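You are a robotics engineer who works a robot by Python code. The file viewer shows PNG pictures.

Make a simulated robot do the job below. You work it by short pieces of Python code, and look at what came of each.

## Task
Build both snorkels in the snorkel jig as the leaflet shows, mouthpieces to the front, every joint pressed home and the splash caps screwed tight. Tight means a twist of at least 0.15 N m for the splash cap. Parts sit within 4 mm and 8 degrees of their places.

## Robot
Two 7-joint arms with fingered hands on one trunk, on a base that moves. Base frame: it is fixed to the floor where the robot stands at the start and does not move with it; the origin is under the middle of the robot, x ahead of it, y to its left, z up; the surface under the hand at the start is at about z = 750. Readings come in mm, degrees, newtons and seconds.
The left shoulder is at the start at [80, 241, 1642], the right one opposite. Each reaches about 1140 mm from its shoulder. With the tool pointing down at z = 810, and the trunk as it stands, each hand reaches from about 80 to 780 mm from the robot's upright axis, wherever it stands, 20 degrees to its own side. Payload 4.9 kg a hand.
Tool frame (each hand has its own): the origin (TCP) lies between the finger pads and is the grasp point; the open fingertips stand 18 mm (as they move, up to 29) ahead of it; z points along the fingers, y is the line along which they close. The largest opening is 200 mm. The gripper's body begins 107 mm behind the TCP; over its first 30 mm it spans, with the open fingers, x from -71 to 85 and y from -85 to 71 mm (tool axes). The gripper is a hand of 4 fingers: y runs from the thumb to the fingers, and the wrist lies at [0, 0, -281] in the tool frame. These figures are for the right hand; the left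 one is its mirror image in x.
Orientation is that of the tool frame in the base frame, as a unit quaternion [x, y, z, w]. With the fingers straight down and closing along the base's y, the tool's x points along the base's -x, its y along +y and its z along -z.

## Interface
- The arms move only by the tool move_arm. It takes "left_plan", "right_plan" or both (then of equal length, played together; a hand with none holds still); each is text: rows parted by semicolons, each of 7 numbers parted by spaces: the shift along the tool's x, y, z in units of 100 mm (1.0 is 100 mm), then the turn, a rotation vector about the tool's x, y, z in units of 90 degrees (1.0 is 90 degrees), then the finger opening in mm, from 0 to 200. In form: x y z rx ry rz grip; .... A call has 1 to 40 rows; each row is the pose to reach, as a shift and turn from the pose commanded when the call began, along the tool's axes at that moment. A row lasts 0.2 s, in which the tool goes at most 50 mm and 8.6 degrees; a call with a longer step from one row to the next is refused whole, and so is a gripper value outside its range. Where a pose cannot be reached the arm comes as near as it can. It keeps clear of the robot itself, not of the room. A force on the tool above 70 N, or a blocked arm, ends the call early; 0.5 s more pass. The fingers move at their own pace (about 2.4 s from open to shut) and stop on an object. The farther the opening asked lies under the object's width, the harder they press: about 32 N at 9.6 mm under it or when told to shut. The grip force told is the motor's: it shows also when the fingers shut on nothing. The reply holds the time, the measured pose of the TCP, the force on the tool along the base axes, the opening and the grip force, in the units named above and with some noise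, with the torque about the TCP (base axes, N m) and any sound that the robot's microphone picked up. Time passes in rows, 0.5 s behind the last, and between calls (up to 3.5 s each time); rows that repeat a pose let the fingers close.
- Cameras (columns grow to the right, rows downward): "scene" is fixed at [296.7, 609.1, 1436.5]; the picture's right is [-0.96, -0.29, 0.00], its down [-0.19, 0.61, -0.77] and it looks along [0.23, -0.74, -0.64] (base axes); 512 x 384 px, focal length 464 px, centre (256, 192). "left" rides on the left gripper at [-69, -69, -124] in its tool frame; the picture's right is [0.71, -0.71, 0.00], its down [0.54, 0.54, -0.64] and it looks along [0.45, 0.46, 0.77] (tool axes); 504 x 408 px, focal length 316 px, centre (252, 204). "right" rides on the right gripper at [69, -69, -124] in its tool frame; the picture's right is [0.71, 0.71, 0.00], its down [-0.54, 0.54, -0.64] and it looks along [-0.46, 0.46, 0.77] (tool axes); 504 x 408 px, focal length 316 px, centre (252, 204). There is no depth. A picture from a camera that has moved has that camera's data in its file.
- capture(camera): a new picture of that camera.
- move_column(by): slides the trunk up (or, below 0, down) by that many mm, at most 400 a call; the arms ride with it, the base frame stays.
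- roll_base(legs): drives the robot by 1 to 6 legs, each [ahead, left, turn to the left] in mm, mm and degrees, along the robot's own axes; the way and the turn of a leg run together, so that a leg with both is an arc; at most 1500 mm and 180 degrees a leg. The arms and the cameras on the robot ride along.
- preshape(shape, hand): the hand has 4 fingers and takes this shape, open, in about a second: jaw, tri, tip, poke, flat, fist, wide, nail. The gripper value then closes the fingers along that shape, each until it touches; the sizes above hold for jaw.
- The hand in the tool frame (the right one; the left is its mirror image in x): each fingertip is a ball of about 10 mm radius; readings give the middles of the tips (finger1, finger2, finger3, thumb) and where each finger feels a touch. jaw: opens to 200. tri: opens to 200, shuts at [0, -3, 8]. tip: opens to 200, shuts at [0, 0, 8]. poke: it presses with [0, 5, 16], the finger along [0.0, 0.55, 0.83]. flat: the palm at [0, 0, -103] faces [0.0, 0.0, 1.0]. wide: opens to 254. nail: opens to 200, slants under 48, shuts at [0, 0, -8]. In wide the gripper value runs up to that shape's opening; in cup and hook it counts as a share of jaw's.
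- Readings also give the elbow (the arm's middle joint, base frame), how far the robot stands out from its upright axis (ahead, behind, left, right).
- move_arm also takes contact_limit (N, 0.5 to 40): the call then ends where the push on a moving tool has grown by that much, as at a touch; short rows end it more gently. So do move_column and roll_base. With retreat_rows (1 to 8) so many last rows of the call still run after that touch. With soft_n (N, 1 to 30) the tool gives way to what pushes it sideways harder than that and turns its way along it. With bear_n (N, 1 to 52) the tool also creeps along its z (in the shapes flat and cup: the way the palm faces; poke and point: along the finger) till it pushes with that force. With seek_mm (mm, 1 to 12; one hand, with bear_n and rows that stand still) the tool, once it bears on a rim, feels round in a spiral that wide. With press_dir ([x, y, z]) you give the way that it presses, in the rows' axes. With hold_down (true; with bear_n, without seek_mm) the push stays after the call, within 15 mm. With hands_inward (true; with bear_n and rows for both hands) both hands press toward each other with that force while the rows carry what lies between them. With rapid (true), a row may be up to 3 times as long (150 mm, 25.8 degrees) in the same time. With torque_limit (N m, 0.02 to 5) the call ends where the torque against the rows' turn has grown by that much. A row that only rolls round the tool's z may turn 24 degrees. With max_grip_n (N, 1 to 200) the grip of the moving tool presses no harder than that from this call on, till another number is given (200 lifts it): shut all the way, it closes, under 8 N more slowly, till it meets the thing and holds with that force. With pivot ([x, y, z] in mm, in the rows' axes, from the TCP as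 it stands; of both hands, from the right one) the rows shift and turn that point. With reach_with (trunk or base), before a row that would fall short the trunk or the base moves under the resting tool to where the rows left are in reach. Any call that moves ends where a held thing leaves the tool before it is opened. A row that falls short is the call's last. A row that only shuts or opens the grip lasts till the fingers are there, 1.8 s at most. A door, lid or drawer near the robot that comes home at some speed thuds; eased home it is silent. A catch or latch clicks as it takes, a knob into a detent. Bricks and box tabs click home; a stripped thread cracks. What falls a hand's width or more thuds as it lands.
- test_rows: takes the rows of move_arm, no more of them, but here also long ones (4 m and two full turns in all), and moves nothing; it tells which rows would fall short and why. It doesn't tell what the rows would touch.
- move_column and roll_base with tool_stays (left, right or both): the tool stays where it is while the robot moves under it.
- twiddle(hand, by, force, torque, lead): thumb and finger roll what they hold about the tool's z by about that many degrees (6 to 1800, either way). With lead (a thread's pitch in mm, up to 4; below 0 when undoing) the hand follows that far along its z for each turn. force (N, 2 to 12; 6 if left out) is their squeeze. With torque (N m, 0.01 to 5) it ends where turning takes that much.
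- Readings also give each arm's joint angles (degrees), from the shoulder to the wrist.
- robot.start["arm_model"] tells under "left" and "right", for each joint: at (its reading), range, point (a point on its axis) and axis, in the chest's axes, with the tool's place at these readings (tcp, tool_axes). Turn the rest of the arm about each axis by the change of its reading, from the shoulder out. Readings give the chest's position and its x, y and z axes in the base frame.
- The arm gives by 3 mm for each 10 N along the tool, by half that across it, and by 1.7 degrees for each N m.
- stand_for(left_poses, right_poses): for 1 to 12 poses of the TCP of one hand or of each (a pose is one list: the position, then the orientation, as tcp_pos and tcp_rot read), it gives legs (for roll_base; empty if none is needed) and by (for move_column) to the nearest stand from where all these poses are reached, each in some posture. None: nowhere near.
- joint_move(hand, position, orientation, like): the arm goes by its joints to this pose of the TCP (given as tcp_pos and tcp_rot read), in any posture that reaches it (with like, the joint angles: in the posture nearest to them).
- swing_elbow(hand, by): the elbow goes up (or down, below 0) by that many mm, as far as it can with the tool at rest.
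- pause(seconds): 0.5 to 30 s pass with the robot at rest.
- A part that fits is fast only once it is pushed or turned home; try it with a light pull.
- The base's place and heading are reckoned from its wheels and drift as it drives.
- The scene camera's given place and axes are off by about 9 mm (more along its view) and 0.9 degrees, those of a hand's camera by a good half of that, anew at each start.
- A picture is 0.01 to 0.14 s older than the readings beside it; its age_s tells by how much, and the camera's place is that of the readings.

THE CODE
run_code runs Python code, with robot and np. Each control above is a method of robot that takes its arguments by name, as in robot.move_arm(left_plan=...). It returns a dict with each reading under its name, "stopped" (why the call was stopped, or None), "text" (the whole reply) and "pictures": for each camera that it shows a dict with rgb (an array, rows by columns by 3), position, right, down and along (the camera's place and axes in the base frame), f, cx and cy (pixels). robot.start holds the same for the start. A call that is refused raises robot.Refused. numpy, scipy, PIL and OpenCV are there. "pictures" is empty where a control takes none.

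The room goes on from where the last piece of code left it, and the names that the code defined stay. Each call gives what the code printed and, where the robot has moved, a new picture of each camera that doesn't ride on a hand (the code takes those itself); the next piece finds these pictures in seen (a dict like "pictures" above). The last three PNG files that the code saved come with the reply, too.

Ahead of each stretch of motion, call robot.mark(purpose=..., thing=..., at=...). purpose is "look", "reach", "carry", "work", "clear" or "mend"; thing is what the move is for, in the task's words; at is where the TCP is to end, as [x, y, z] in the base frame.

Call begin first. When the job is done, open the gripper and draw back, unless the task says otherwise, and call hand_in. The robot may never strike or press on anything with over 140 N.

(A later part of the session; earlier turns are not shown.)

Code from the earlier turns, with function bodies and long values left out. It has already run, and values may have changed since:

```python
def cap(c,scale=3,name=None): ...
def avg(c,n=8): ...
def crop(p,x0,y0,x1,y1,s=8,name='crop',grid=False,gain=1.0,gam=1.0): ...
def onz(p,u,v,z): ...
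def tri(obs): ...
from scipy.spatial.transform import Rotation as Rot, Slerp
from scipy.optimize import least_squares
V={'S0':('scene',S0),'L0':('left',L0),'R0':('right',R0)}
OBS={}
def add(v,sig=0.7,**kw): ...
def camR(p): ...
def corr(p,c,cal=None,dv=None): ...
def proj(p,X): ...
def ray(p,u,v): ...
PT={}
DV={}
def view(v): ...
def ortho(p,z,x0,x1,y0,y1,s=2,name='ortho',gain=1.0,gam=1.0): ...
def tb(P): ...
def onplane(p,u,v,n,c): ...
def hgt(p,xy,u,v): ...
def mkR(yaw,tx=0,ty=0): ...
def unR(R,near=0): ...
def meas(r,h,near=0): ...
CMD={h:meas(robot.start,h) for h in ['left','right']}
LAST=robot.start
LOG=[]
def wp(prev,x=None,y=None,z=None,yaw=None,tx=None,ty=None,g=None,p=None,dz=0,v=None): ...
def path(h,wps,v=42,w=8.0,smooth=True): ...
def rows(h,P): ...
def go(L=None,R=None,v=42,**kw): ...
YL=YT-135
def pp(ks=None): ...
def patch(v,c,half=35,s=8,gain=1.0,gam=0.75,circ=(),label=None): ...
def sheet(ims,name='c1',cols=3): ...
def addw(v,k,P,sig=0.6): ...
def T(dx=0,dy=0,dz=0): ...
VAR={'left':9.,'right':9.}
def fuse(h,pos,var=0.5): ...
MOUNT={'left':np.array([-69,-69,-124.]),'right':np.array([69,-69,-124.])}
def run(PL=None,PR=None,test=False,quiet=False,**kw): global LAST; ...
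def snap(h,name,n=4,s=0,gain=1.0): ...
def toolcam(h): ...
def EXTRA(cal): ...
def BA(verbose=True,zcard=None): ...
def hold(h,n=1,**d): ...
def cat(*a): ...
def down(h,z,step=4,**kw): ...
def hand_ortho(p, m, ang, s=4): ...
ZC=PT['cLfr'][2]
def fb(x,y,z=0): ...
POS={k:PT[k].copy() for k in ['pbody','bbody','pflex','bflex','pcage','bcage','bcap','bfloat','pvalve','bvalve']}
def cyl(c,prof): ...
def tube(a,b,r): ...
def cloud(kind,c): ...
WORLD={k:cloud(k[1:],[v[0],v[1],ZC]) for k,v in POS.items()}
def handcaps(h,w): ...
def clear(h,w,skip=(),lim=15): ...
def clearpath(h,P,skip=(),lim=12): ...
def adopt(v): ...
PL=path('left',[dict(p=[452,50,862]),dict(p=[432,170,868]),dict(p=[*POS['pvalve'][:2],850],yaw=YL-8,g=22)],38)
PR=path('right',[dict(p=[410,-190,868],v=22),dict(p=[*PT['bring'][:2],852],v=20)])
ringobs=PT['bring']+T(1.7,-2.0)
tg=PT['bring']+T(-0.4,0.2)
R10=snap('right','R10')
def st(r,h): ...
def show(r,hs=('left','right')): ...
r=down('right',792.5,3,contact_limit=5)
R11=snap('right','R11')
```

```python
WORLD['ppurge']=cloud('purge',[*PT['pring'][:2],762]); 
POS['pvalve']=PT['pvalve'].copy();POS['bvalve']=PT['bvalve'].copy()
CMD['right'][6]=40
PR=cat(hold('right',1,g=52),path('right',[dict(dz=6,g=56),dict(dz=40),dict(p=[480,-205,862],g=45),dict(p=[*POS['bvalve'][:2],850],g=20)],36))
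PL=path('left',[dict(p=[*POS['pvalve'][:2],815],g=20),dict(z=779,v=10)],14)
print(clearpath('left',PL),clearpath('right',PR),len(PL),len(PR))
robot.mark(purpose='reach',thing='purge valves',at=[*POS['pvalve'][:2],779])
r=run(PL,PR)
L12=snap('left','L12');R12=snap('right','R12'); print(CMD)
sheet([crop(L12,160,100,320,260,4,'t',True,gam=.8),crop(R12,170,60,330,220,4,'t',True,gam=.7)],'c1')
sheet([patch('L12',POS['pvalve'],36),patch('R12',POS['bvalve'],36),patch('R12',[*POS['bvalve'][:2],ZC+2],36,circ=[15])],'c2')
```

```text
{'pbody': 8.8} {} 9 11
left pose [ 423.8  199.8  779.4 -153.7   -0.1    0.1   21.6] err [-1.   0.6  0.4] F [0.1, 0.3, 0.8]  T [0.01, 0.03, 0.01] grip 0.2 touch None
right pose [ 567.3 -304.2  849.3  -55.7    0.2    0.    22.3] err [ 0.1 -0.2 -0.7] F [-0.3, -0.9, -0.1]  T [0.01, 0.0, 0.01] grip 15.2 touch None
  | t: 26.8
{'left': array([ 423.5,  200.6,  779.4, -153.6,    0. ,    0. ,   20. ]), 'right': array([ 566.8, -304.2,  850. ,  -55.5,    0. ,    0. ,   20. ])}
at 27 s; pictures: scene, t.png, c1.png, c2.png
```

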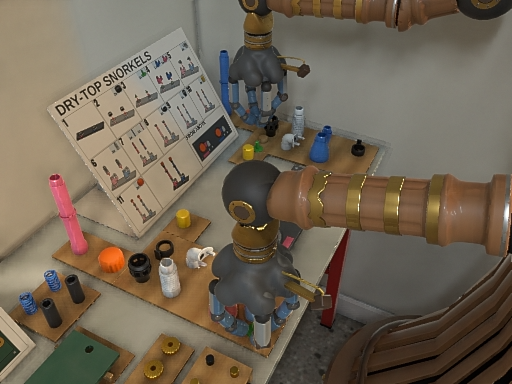

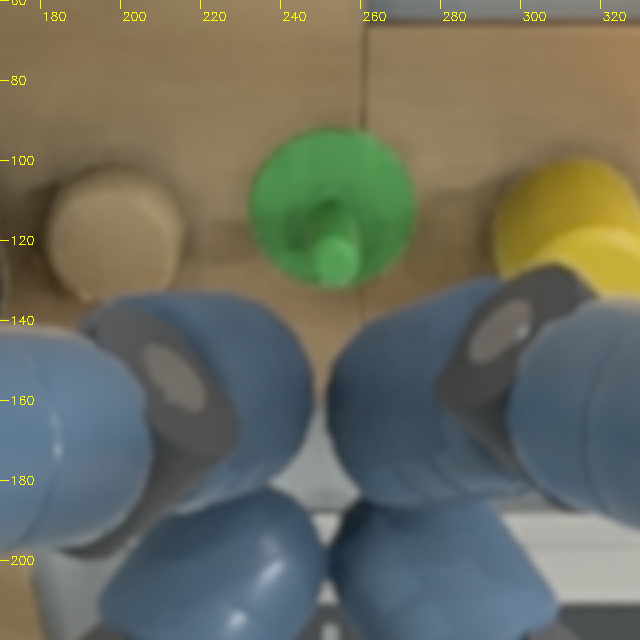

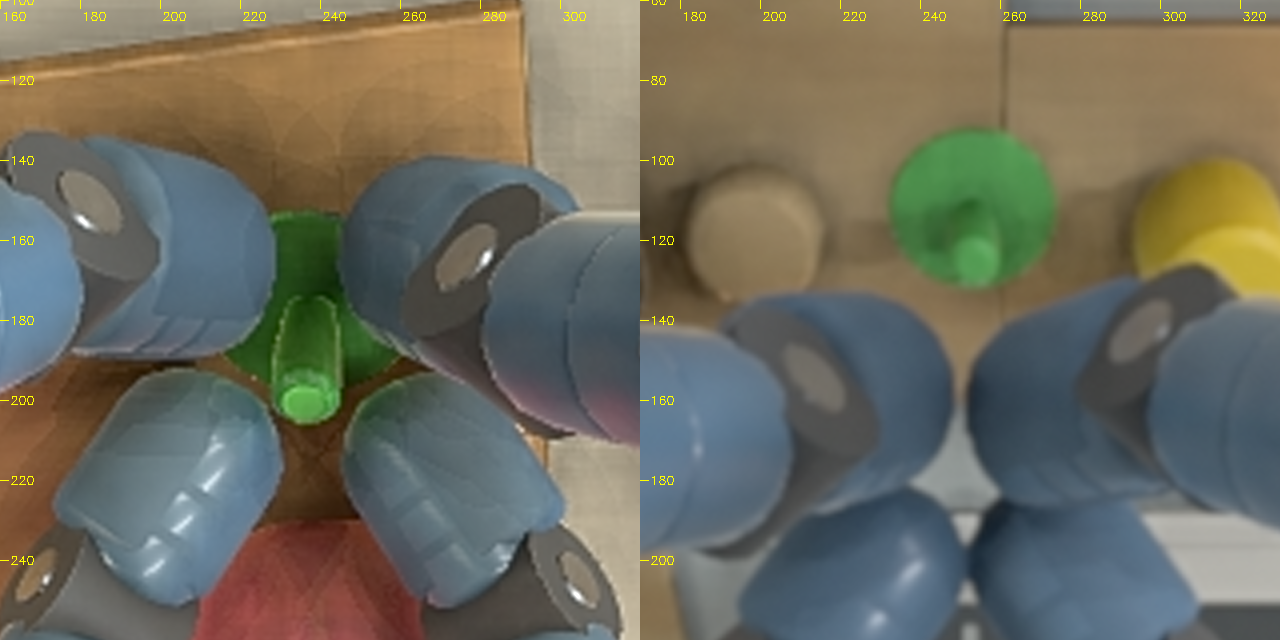

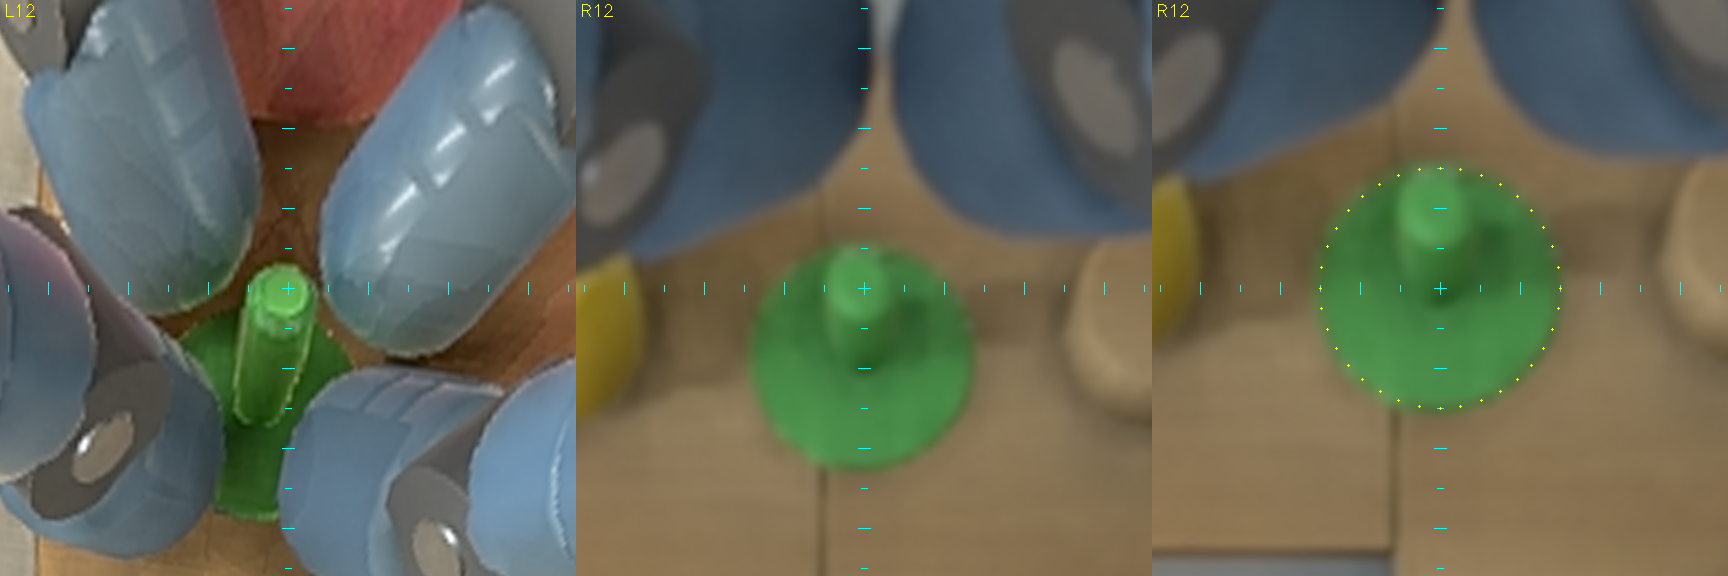

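```python
st(LAST,'left'); st(LAST,'right')
for r,c in LOG[-5:]: print(r['t'],r['left_gripper_width'],r['left_grasp_force'],r['left_fingertips'],r.get('left_touch'))
R12b=snap('right','R12b'); crop(R12b,130,100,380,300,4,'c1',True,gam=.7);
```

```text
left tips [[-20.5, -0.2, 8.4], [-0.1, 19.9, 8.1], [19.9, -0.3, 8.4], [-0.2, -20.4, 8.0]] touch None
   right tips [[13.9, -0.4, 5.1], [0.4, 13.9, 4.9], [-14.2, -0.1, 4.6], [0.3, -16.7, 5.7]] touch None
18.7 58.1 0.1 [[-37.8, 0.0, 7.4], [0.3, 38.1, 7.2], [39.2, 0.3, 8.3], [-0.1, -39.0, 8.0]] None
21.2 24.6 1.8 [[-13.9, -1.1, 3.7], [0.3, 14.2, 4.1], [12.0, -1.3, 4.1], [0.7, -15.8, 4.8]] None
22.6 22.1 0.1 [[-20.5, -0.2, 8.4], [-0.1, 21.0, 8.0], [19.9, -0.3, 8.4], [-0.2, -20.4, 8.0]] None
24.1 22.1 0.1 [[-20.5, -0.2, 8.4], [-0.1, 21.0, 8.0], [19.9, -0.3, 8.4], [-0.2, -20.4, 8.0]] None
26.8 21.6 0.2 [[-20.5, -0.2, 8.4], [-0.1, 19.9, 8.1], [19.9, -0.3, 8.4], [-0.2, -20.4, 8.0]] None
at 27 s; pictures: c1.png
```

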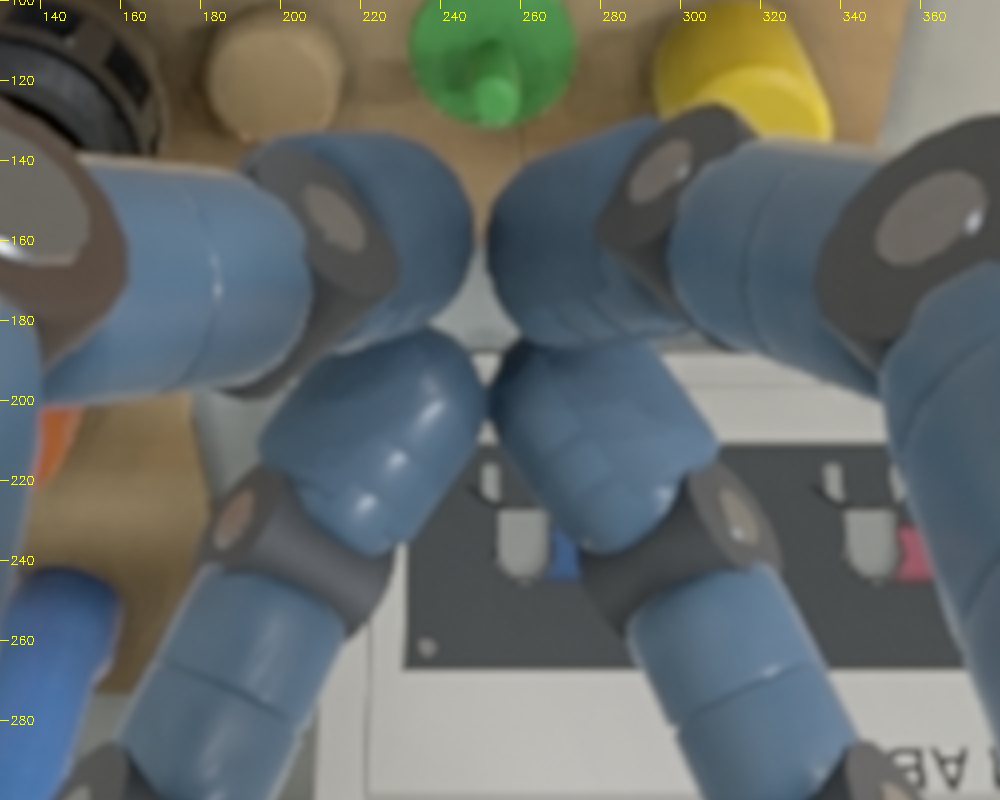

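```python
tg=POS['pvalve']+T(-0.5,0.3)
PL=cat(hold('left',1,p=[*tg[:2],776.5]),hold('left',1,p=[*tg[:2],776.5],g=12),hold('left',3,p=[*tg[:2],776.5],g=0))
r=run(PL,max_grip_n=12); st(r,'left'); st(r,'right'); print(r['right_gripper_width'],r['right_grasp_force'])
L13=snap('left','L13')
sheet([crop(L13,160,100,320,260,5,'t',True,gam=.8)],'c1')
```

```text
left pose [ 425.4  199.4  776.2 -153.7   -0.1    0.1   15.3] err [ 1.  -0.2 -0.3] F [-0.1, -0.2, -0.1] [-0.1, 0.05, 0.03] T [0.01, 0.0, -0.01] grip 12.1 touch [[-3.3, -1.4, 5.3], [-0.2, 2.6, 4.8], [5.3, 1.1, 5.7], [0.7, -6.0, 6.4]]
  | t: 28.7
   left tips [[-12.4, -0.3, 4.5], [0.6, 9.8, 4.2], [11.1, 0.0, 4.9], [-0.7, -13.4, 5.7]] touch [[-3.3, -1.4, 5.3], [-0.2, 2.6, 4.8], [5.3, 1.1, 5.7], [0.7, -6.0, 6.4]]
   right tips [[20.1, 0.0, 7.8], [0.4, 20.3, 7.5], [-19.6, -0.6, 7.5], [0.0, -20.0, 7.9]] touch None
20.4 0.1
at 29 s; pictures: scene, t.png, c1.png
```

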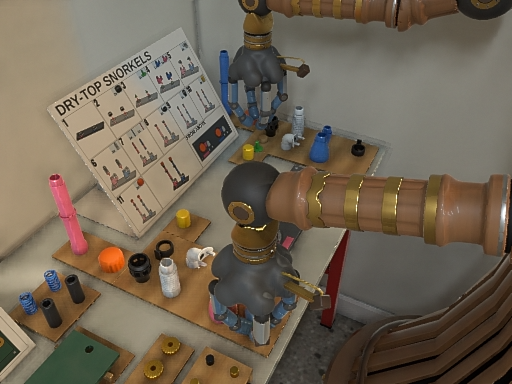

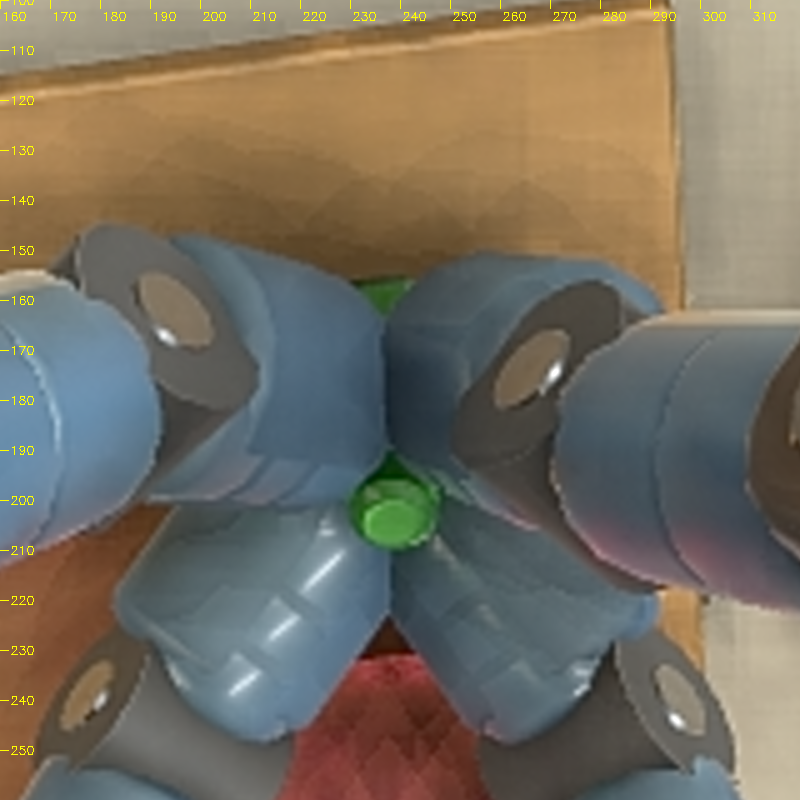

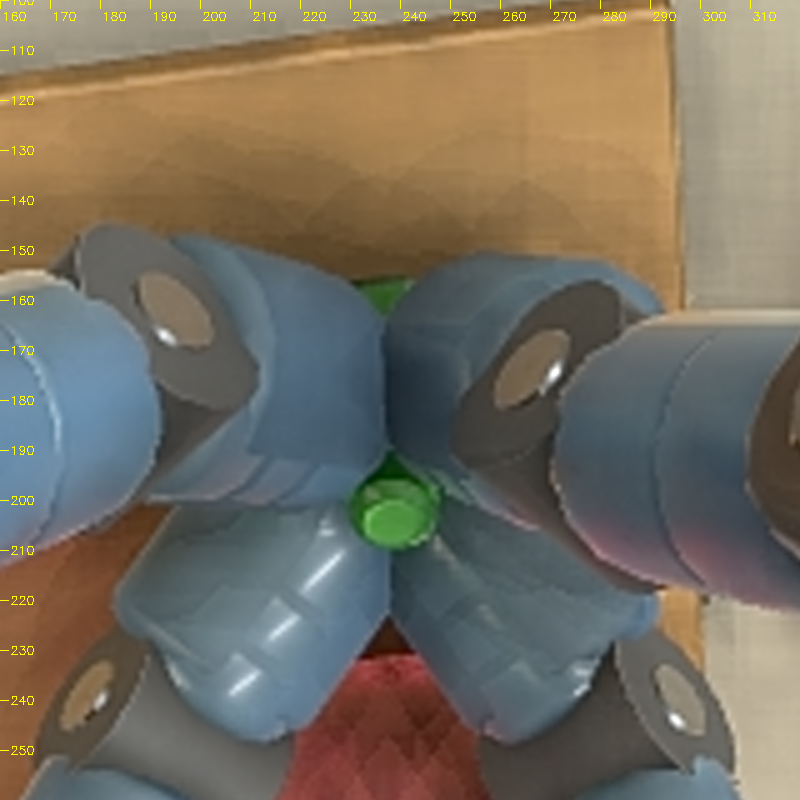

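```python
WORLD['bpurge']=cloud('purge',[*PT['bring'][:2],762])
tgR=POS['bvalve']+T(0.2,0.3)
PL=path('left',[dict(z=835,v=22),dict(p=[428,175,866]),dict(p=[448,40,866]),dict(p=[*PT['pring'][:2],845],yaw=YL)],36)
PR=path('right',[dict(p=[*tgR[:2],815]),dict(z=776.5,v=10)],14)
e=PR[-1]; PR=cat(PR,[wp(e,g=12)],[wp(e,g=0)]*3)
print(clearpath('left',PL),clearpath('right',PR),len(PL),len(PR))
robot.mark(purpose='carry',thing='purge valve',at=[*PT['pring'][:2],845])
r=run(PL,PR,max_grip_n=12); st(r,'left'); st(r,'right')
L14=snap('left','L14');R14=snap('right','R14');S14=snap('scene','S14'); print(CMD)
sheet([crop(L14,160,50,330,250,4,'t',True,gam=.7),crop(R14,170,50,340,250,4,'t',True,gam=.7)],'c1')
sheet([patch('L14',[*PT['pring'][:2],786.6],36,circ=[17.1,20.8]),patch('L14',PT['pring'],36,circ=[21.3,27.2]),crop(S14,235,185,307,257,8,'t',True)],'c2')
```

```text
{} {'bfloat': 3.6, 'peg1': 5.4, 'bmouth': 8.8} 11 13
left pose [ 459.4   -7.   843.9 -145.4    0.     0.    15.3] err [ 0.3 -2.7 -1.1] F [0.2, -0.6, 0.4] [-0.2, -0.31, -0.17] T [0.01, -0.01, 0.0] grip 12.2 touch [[-4.9, -1.0, 4.8], [0.4, 3.2, 5.1], [5.0, -0.7, 4.9], [0.0, -5.4, 5.7]]
right pose [ 566.7 -303.2  778.   -55.7    0.2    0.     5.1] err [-0.8  0.6  1.5] F [-1.1, 0.9, 4.2] [0.13, 0.27, 4.88] T [0.05, 0.1, 0.01] grip 12.4 touch [[7.3, 0.2, 13.2], [0.2, 4.2, 8.6], [-4.9, 0.2, 9.2], [0.0, -5.2, 9.5]]
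  | t: 31.8
   left tips [[-12.4, -0.3, 4.5], [0.1, 11.2, 4.7], [11.1, 0.0, 4.9], [-0.7, -13.4, 5.7]] touch [[-4.9, -1.0, 4.8], [0.4, 3.2, 5.1], [5.0, -0.7, 4.9], [0.0, -5.4, 5.7]]
   right tips [[11.2, -0.6, 8.3], [0.5, 11.2, 7.0], [-12.8, 0.4, 8.6], [-0.2, -12.3, 7.8]] touch [[7.3, 0.2, 13.2], [0.2, 4.2, 8.6], [-4.9, 0.2, 9.2], [0.0, -5.2, 9.5]]
{'left': array([ 459.9,   -6.3,  844. , -145.6,    0. ,    0. ,    0. ]), 'right': array([ 566.9, -303.4,  776.7,  -55.5,    0. ,    0. ,    0. ])}
at 32 s; pictures: scene, c1.png, t.png, c2.png
```

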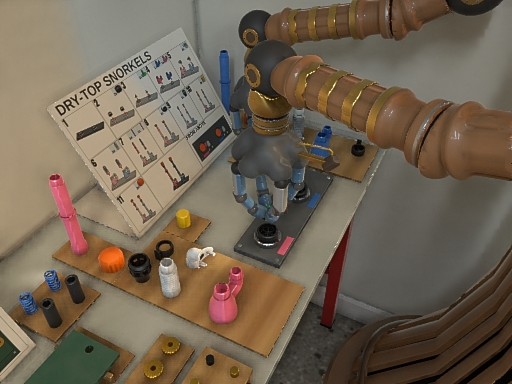

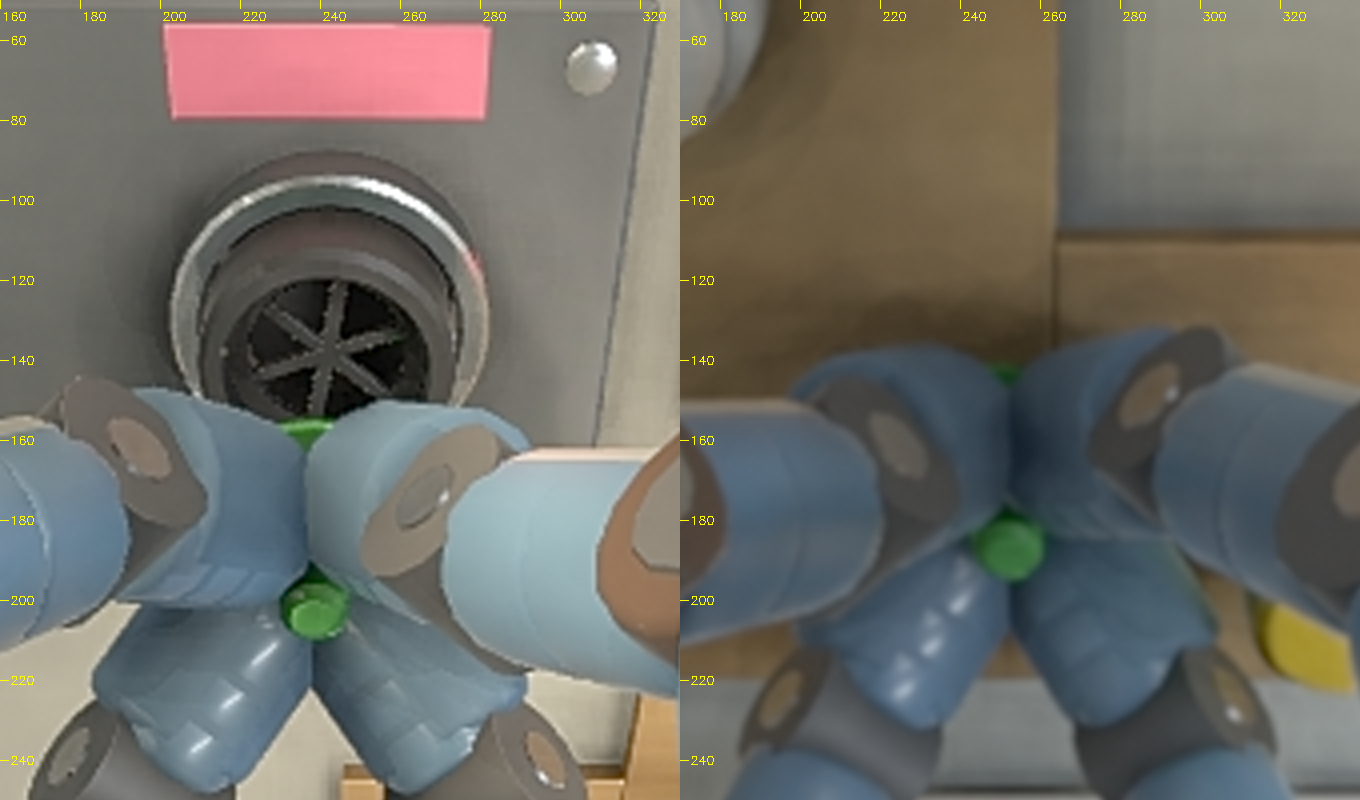

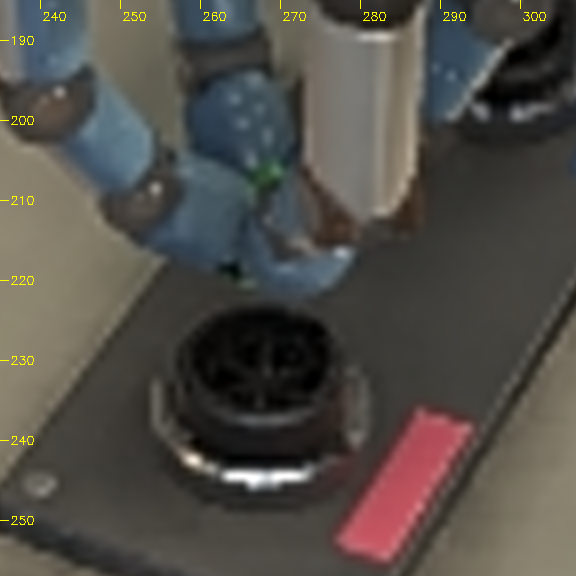

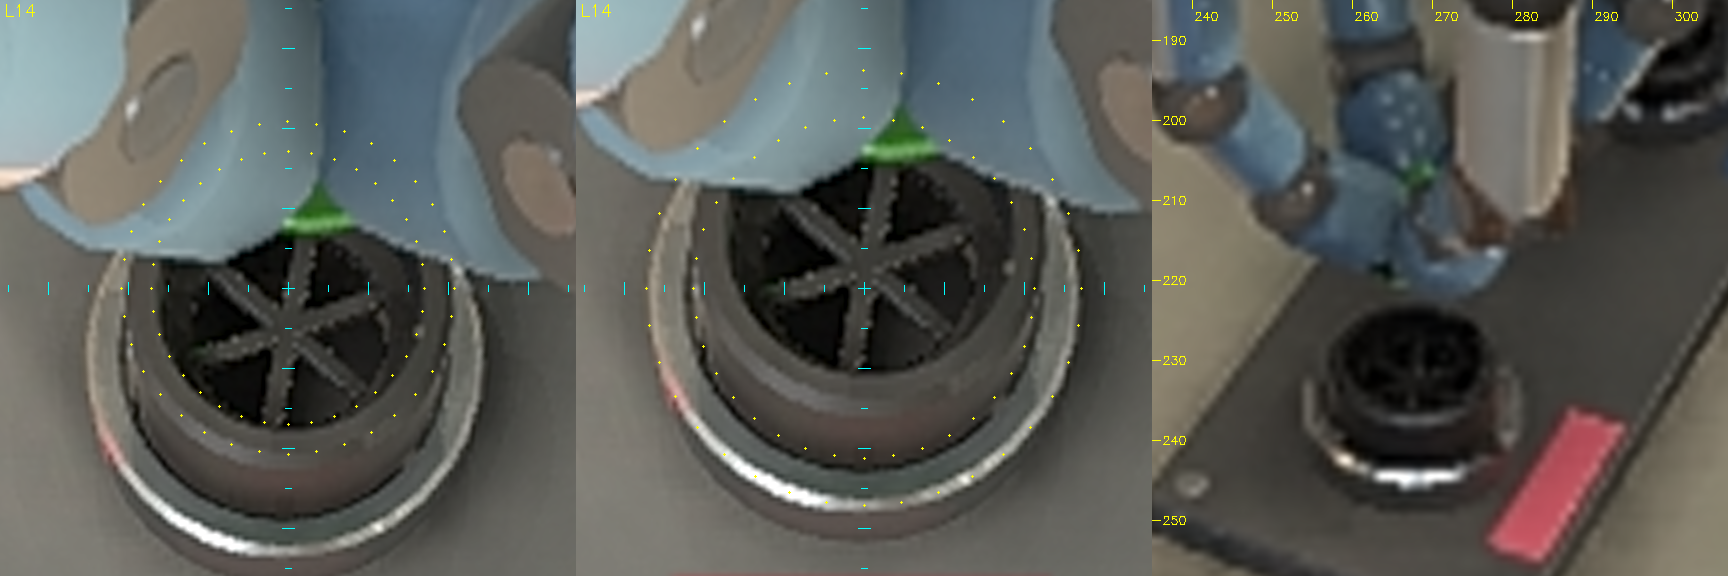

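```python
def held(h,u,v,zt):
    q=corr(toolcam(h),h); P=onz(q,u,v,zt); w=mkR(*CMD[h][3:6]).apply(P); return tb(w)
print('edge',held('left',237,154.8,21.5),'top',held('left',238.5,204,1.0))
print('R edge',held('right',251,141,23),'top',held('right',252.3,187.5,3.0))
add('L14',sig=0.4,lp1=(200.6,56.2),lp2=(282.9,56.6),lp3=(281.3,79.8),lp4=(203,79.6),sFL=(307.8,67))
addw('L14','pring',PT['pring']+T(-0.3,0),0.4)
def relocate(v,verbose=True):
    # refit only this view's pose to the known points
    h,p=V[v]; ks=[k for vv,k in OBS if vv==v and k in PT]; o=np.array([OBS[(v,k)] for k in ks]); X=np.array([PT[k] for k in ks])
    f=lambda d: np.r_[((proj(corr(p,h,None,d),X)-o[:,:2])/o[:,2:3]).ravel(),d/np.array([.7]*3+[.1]*3)]
    s=least_squares(f,np.zeros(6)); DV[v]=s.x; adopt(v)
    if verbose: print(v,np.array2string(s.x,precision=2),'res',np.array2string(np.abs(s.fun[:-6]).max(),precision=2),CMD[h])
relocate('L14')
```

```text
edge [-15.6  -0.  -21.5] top [ 0.9  0.9 -1. ]
R edge [-15.6  -0.5 -23. ] top [ 0.1  0.1 -3. ]
L14 [ 0.39 -0.17  0.1  -0.01 -0.03 -0.01] res 1.01 [ 460.4   -6.6  844.2 -145.6    0.     0.     0. ]
at 32 s; pictures: none, as the robot has not moved
```

```python
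tg=PT['pring']+T(-0.3,-0.3)
robot.mark(purpose='carry',thing='purge valve',at=[*tg[:2],803])
r=go([dict(p=[*tg[:2],828]),dict(z=813)],v=16)
r=down('left',802,2.5,contact_limit=2.5)
L15=snap('left','L15');S15=snap('scene','S15')
sheet([crop(L15,160,70,330,250,4,'t',True,gam=.7),crop(S15,230,190,310,270,9,'t',True)],'c1')
```

```text
left pose [ 459.1   -4.4  813.5 -145.4    0.     0.    16.6] err [0.4 0.1 0.5] F [0.8, -0.6, 0.5]  T [0.02, 0.0, -0.01] grip 12.1 touch [[-3.9, -1.8, 4.9], [-0.4, 2.7, 6.0], [5.2, -1.7, 6.0], [0.3, -5.3, 5.4]]
  | t: 33.0
left pose [ 457.6   -3.8  802.4 -145.4    0.     0.    16.6] err [-1.2  0.7  0.4] F [0.6, 0.6, 0.0]  T [0.0, 0.0, 0.0] grip 12.1 touch [[-4.3, -1.6, 5.2], [0.2, 2.5, 4.3], [5.4, -1.7, 5.5], [0.2, -5.8, 4.3]]
  | t: 34.3
at 34 s; pictures: scene, t.png, c1.png
```

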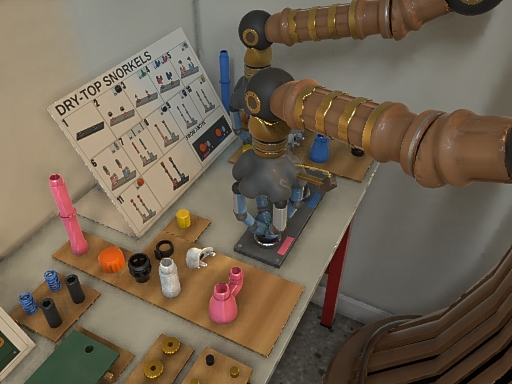

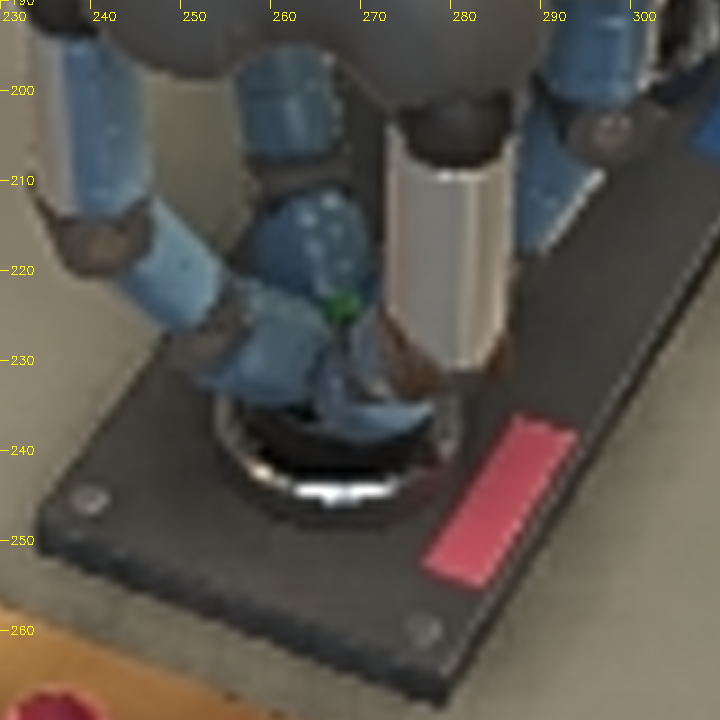

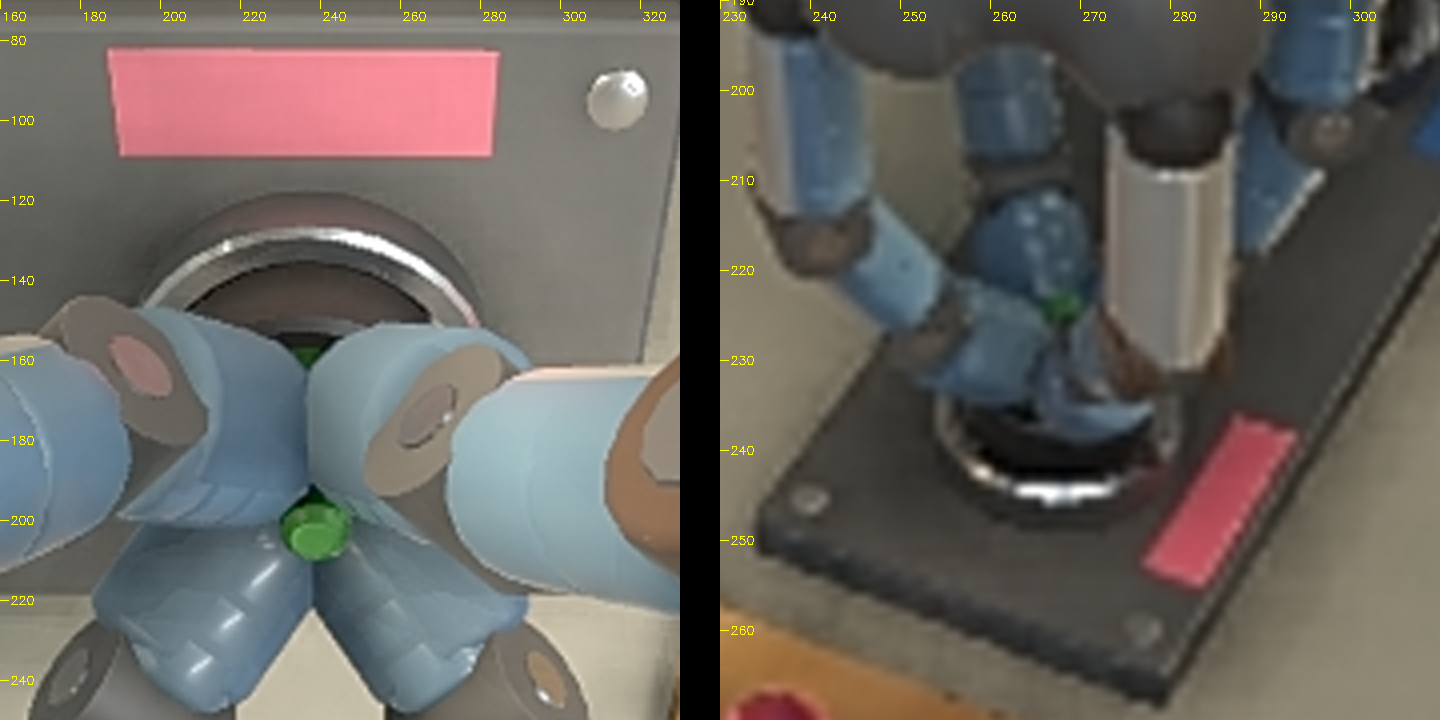

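```python
POS['pbody']=PT['pbody'].copy();POS['bbody']=PT['bbody'].copy()
CMD['left'][6]=6
PL=cat(hold('left',1,dz=0.5,g=12),hold('left',1,dz=2.5,g=24)); c0=CMD['left'].copy(); CMD['left']=PL[-1].copy()
PL=cat(PL,path('left',[dict(dz=5,g=28,v=8),dict(dz=45),dict(p=[472,80,880],g=44),dict(p=[*POS['pbody'][:2],885])],38)); CMD['left']=c0
PR=path('right',[dict(z=830,v=14),dict(p=[540,-275,862],v=22),dict(p=[455,-175,862],v=26),dict(p=[*PT['bring'][:2],845],v=20)],30)
print(clearpath('left',PL,['ppurge']),clearpath('right',PR),len(PL),len(PR))
robot.mark(purpose='carry',thing='purge valve',at=[*PT['bring'][:2],845])
r=run(PL,PR); st(r,'right')
L16=snap('left','L16');R16=snap('right','R16',s=3,gain=1.3);S16=snap('scene','S16'); print(CMD)
sheet([patch('L16',POS['pbody'],36,circ=[10,12.5]),patch('L16',PT['pbranch'],36,circ=[8,11]),crop(S16,235,185,307,257,8,'t',True),patch('R16',[*PT['bring'][:2],786.6],36,circ=[17.1,20.8]),patch('R16',[*PT['pring'][:2],780],36,circ=[15.4]),crop(L16,160,50,352,242,3,'t',True)],'c2')
```

```text
{} {'bfloat': 2.8, 'peg1': 9.2} 11 16
left pose [ 488.4  180.4  885.8 -145.4   -0.1   -0.    42.5] err [0.9 0.8 0.8] F [-0.1, -0.3, 0.4]  T [-0.02, -0.02, 0.0] grip 0.0 touch None
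right pose [ 433.6 -150.   845.9  -55.7   -0.     0.2    4.3] err [2.3 1.7 0.9] F [-0.3, 0.4, 0.2]  T [-0.03, 0.0, 0.01] grip 12.1 touch [[4.1, 0.5, 8.3], [-0.5, 5.3, 9.3], [-5.4, 0.9, 8.4], [0.2, -4.8, 8.7]]
  | t: 37.9
   right tips [[11.3, -0.2, 7.9], [0.3, 10.7, 8.0], [-12.8, 0.4, 8.6], [-0.2, -12.3, 7.8]] touch [[4.1, 0.5, 8.3], [-0.5, 5.3, 9.3], [-5.4, 0.9, 8.4], [0.2, -4.8, 8.7]]
{'left': array([ 488.3,  180.6,  884.8, -145.6,    0. ,    0. ,   44. ]), 'right': array([ 433.5, -150.7,  845.3,  -55.5,    0. ,    0. ,    0. ])}
at 38 s; pictures: scene, R16.png, t.png, c2.png
```

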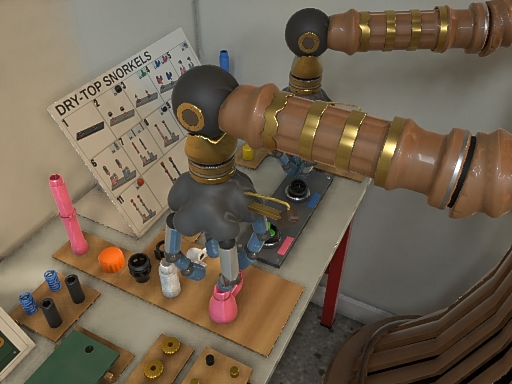

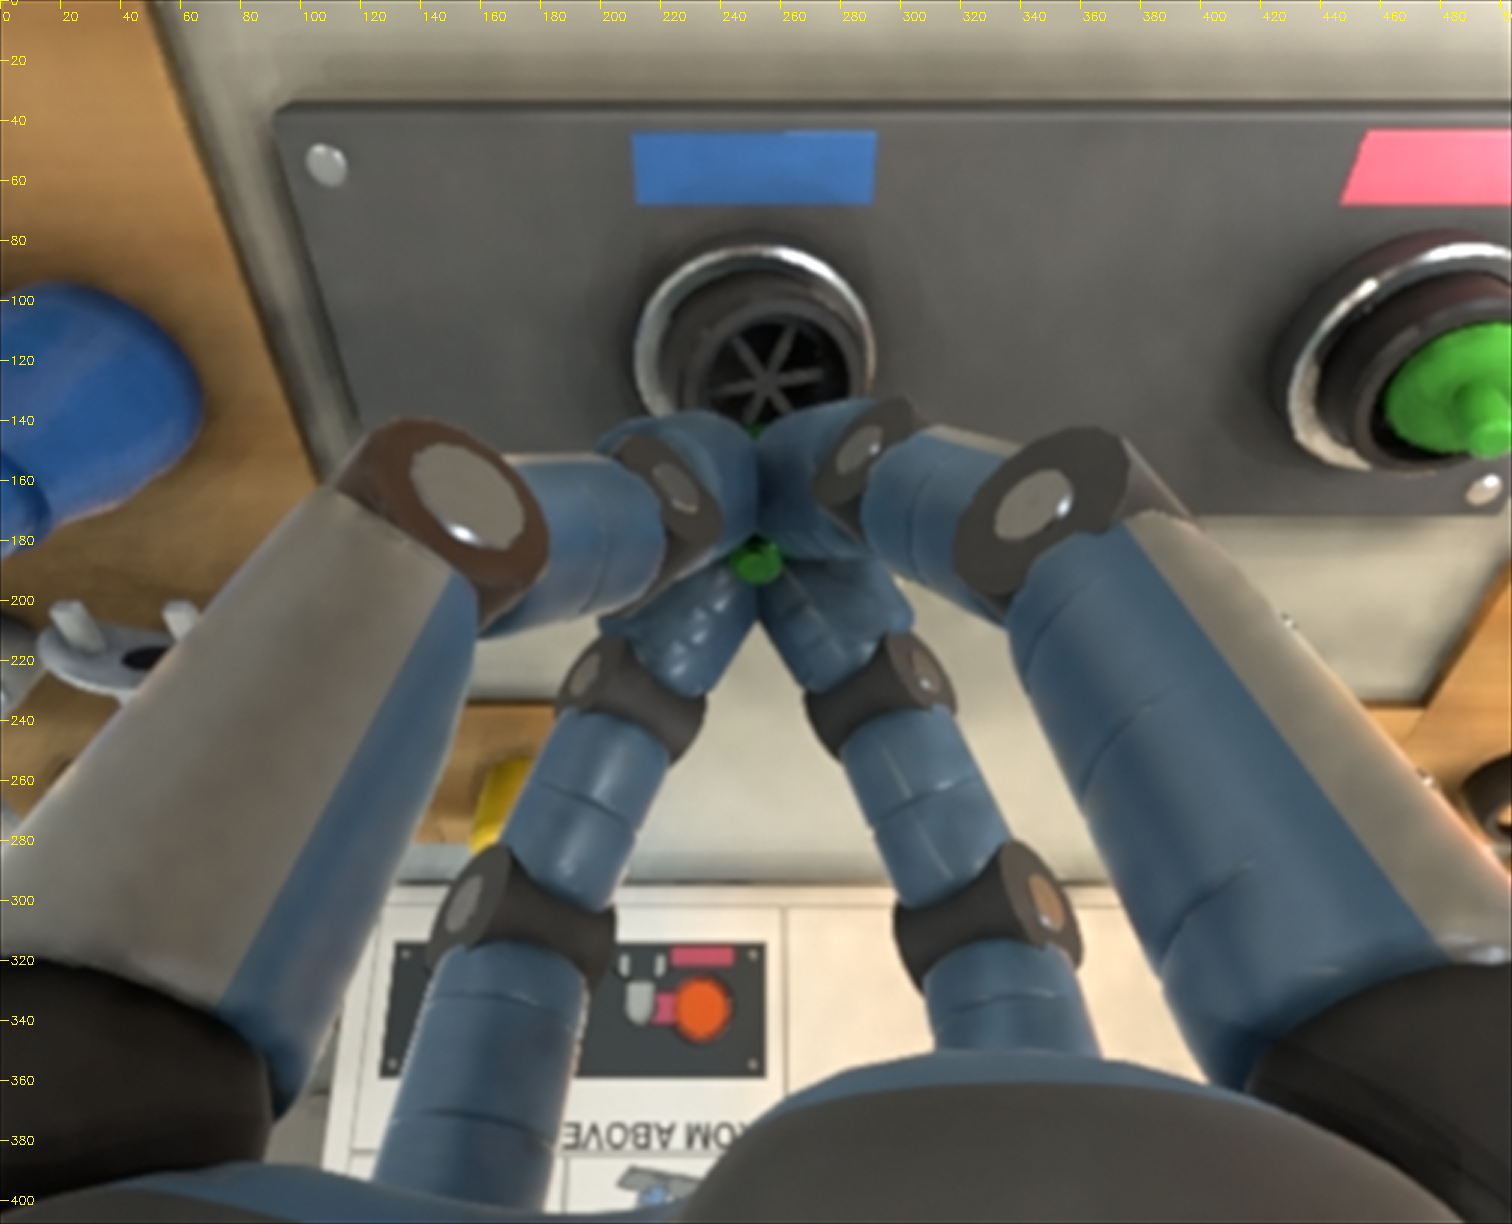

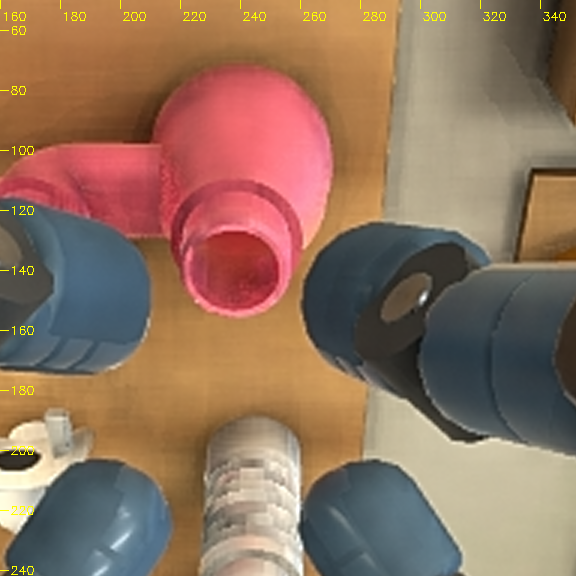

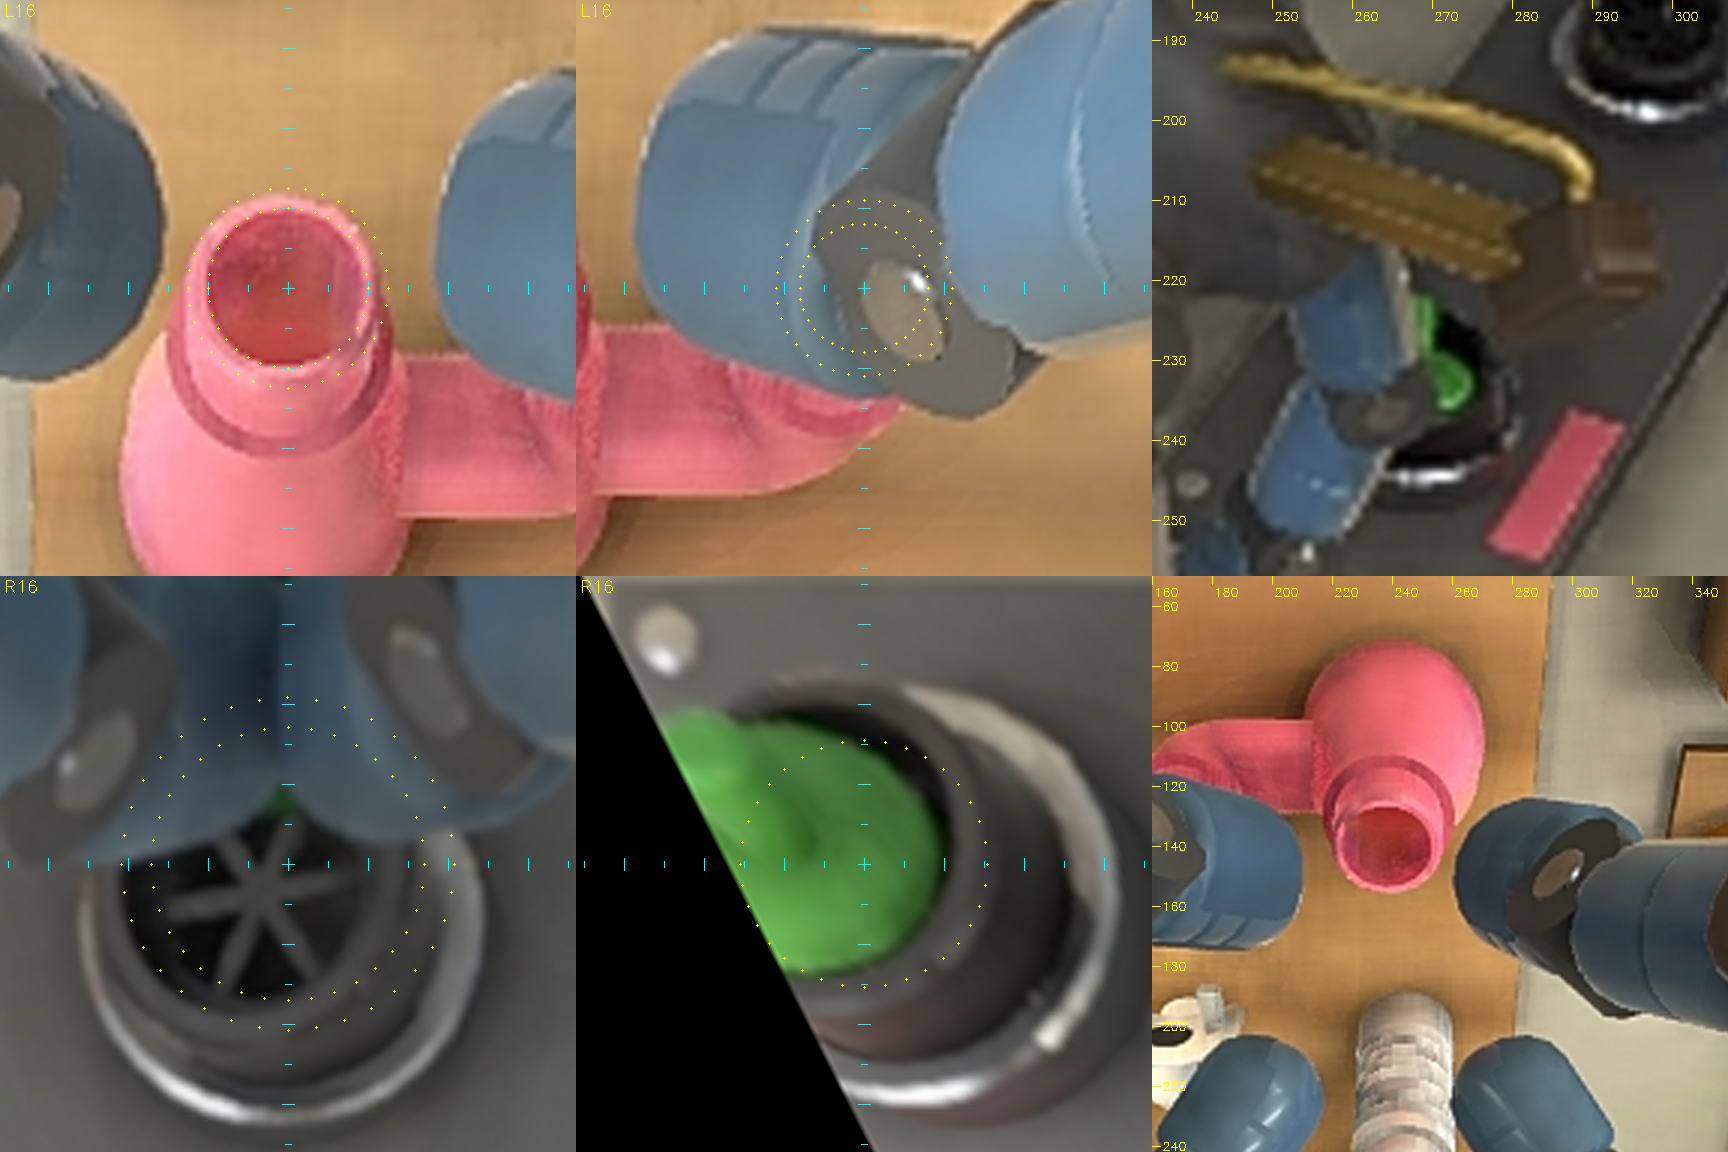

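```python
R16=snap('right','R16',n=10);S16=snap('scene','S16',n=10)
add('R16',sig=0.4,lb1=(210.5,44.2),lb2=(292.5,43.7),lb3=(291,68.3),lb4=(212.3,68.5),lp1=(456,43.3),lp4=(446.5,68.5),sFR=(109,55),sBL=(494.3,163))
relocate('R16')
sheet([crop(R16,200,65,305,160,8,'t',True,gam=.6),crop(R16,410,65,504,165,8,'t',True,gam=.6)],'c1')
sheet([crop(S16,275,165,320,210,16,'t',True,gam=.55),crop(S16,245,210,290,255,16,'t',True,gam=.55),crop(S14,245,210,290,255,16,'t',True,gam=.55),crop(S15,275,165,320,210,16,'t',True,gam=.55)],'c2',2)
```

```text
R16 [-0.21 -0.92 -0.05 -0.02 -0.03  0.09] res 1.36 [ 433.4 -151.5  845.3  -55.5    0.     0.     0. ]
at 38 s; pictures: c1.png, t.png, c2.png
```

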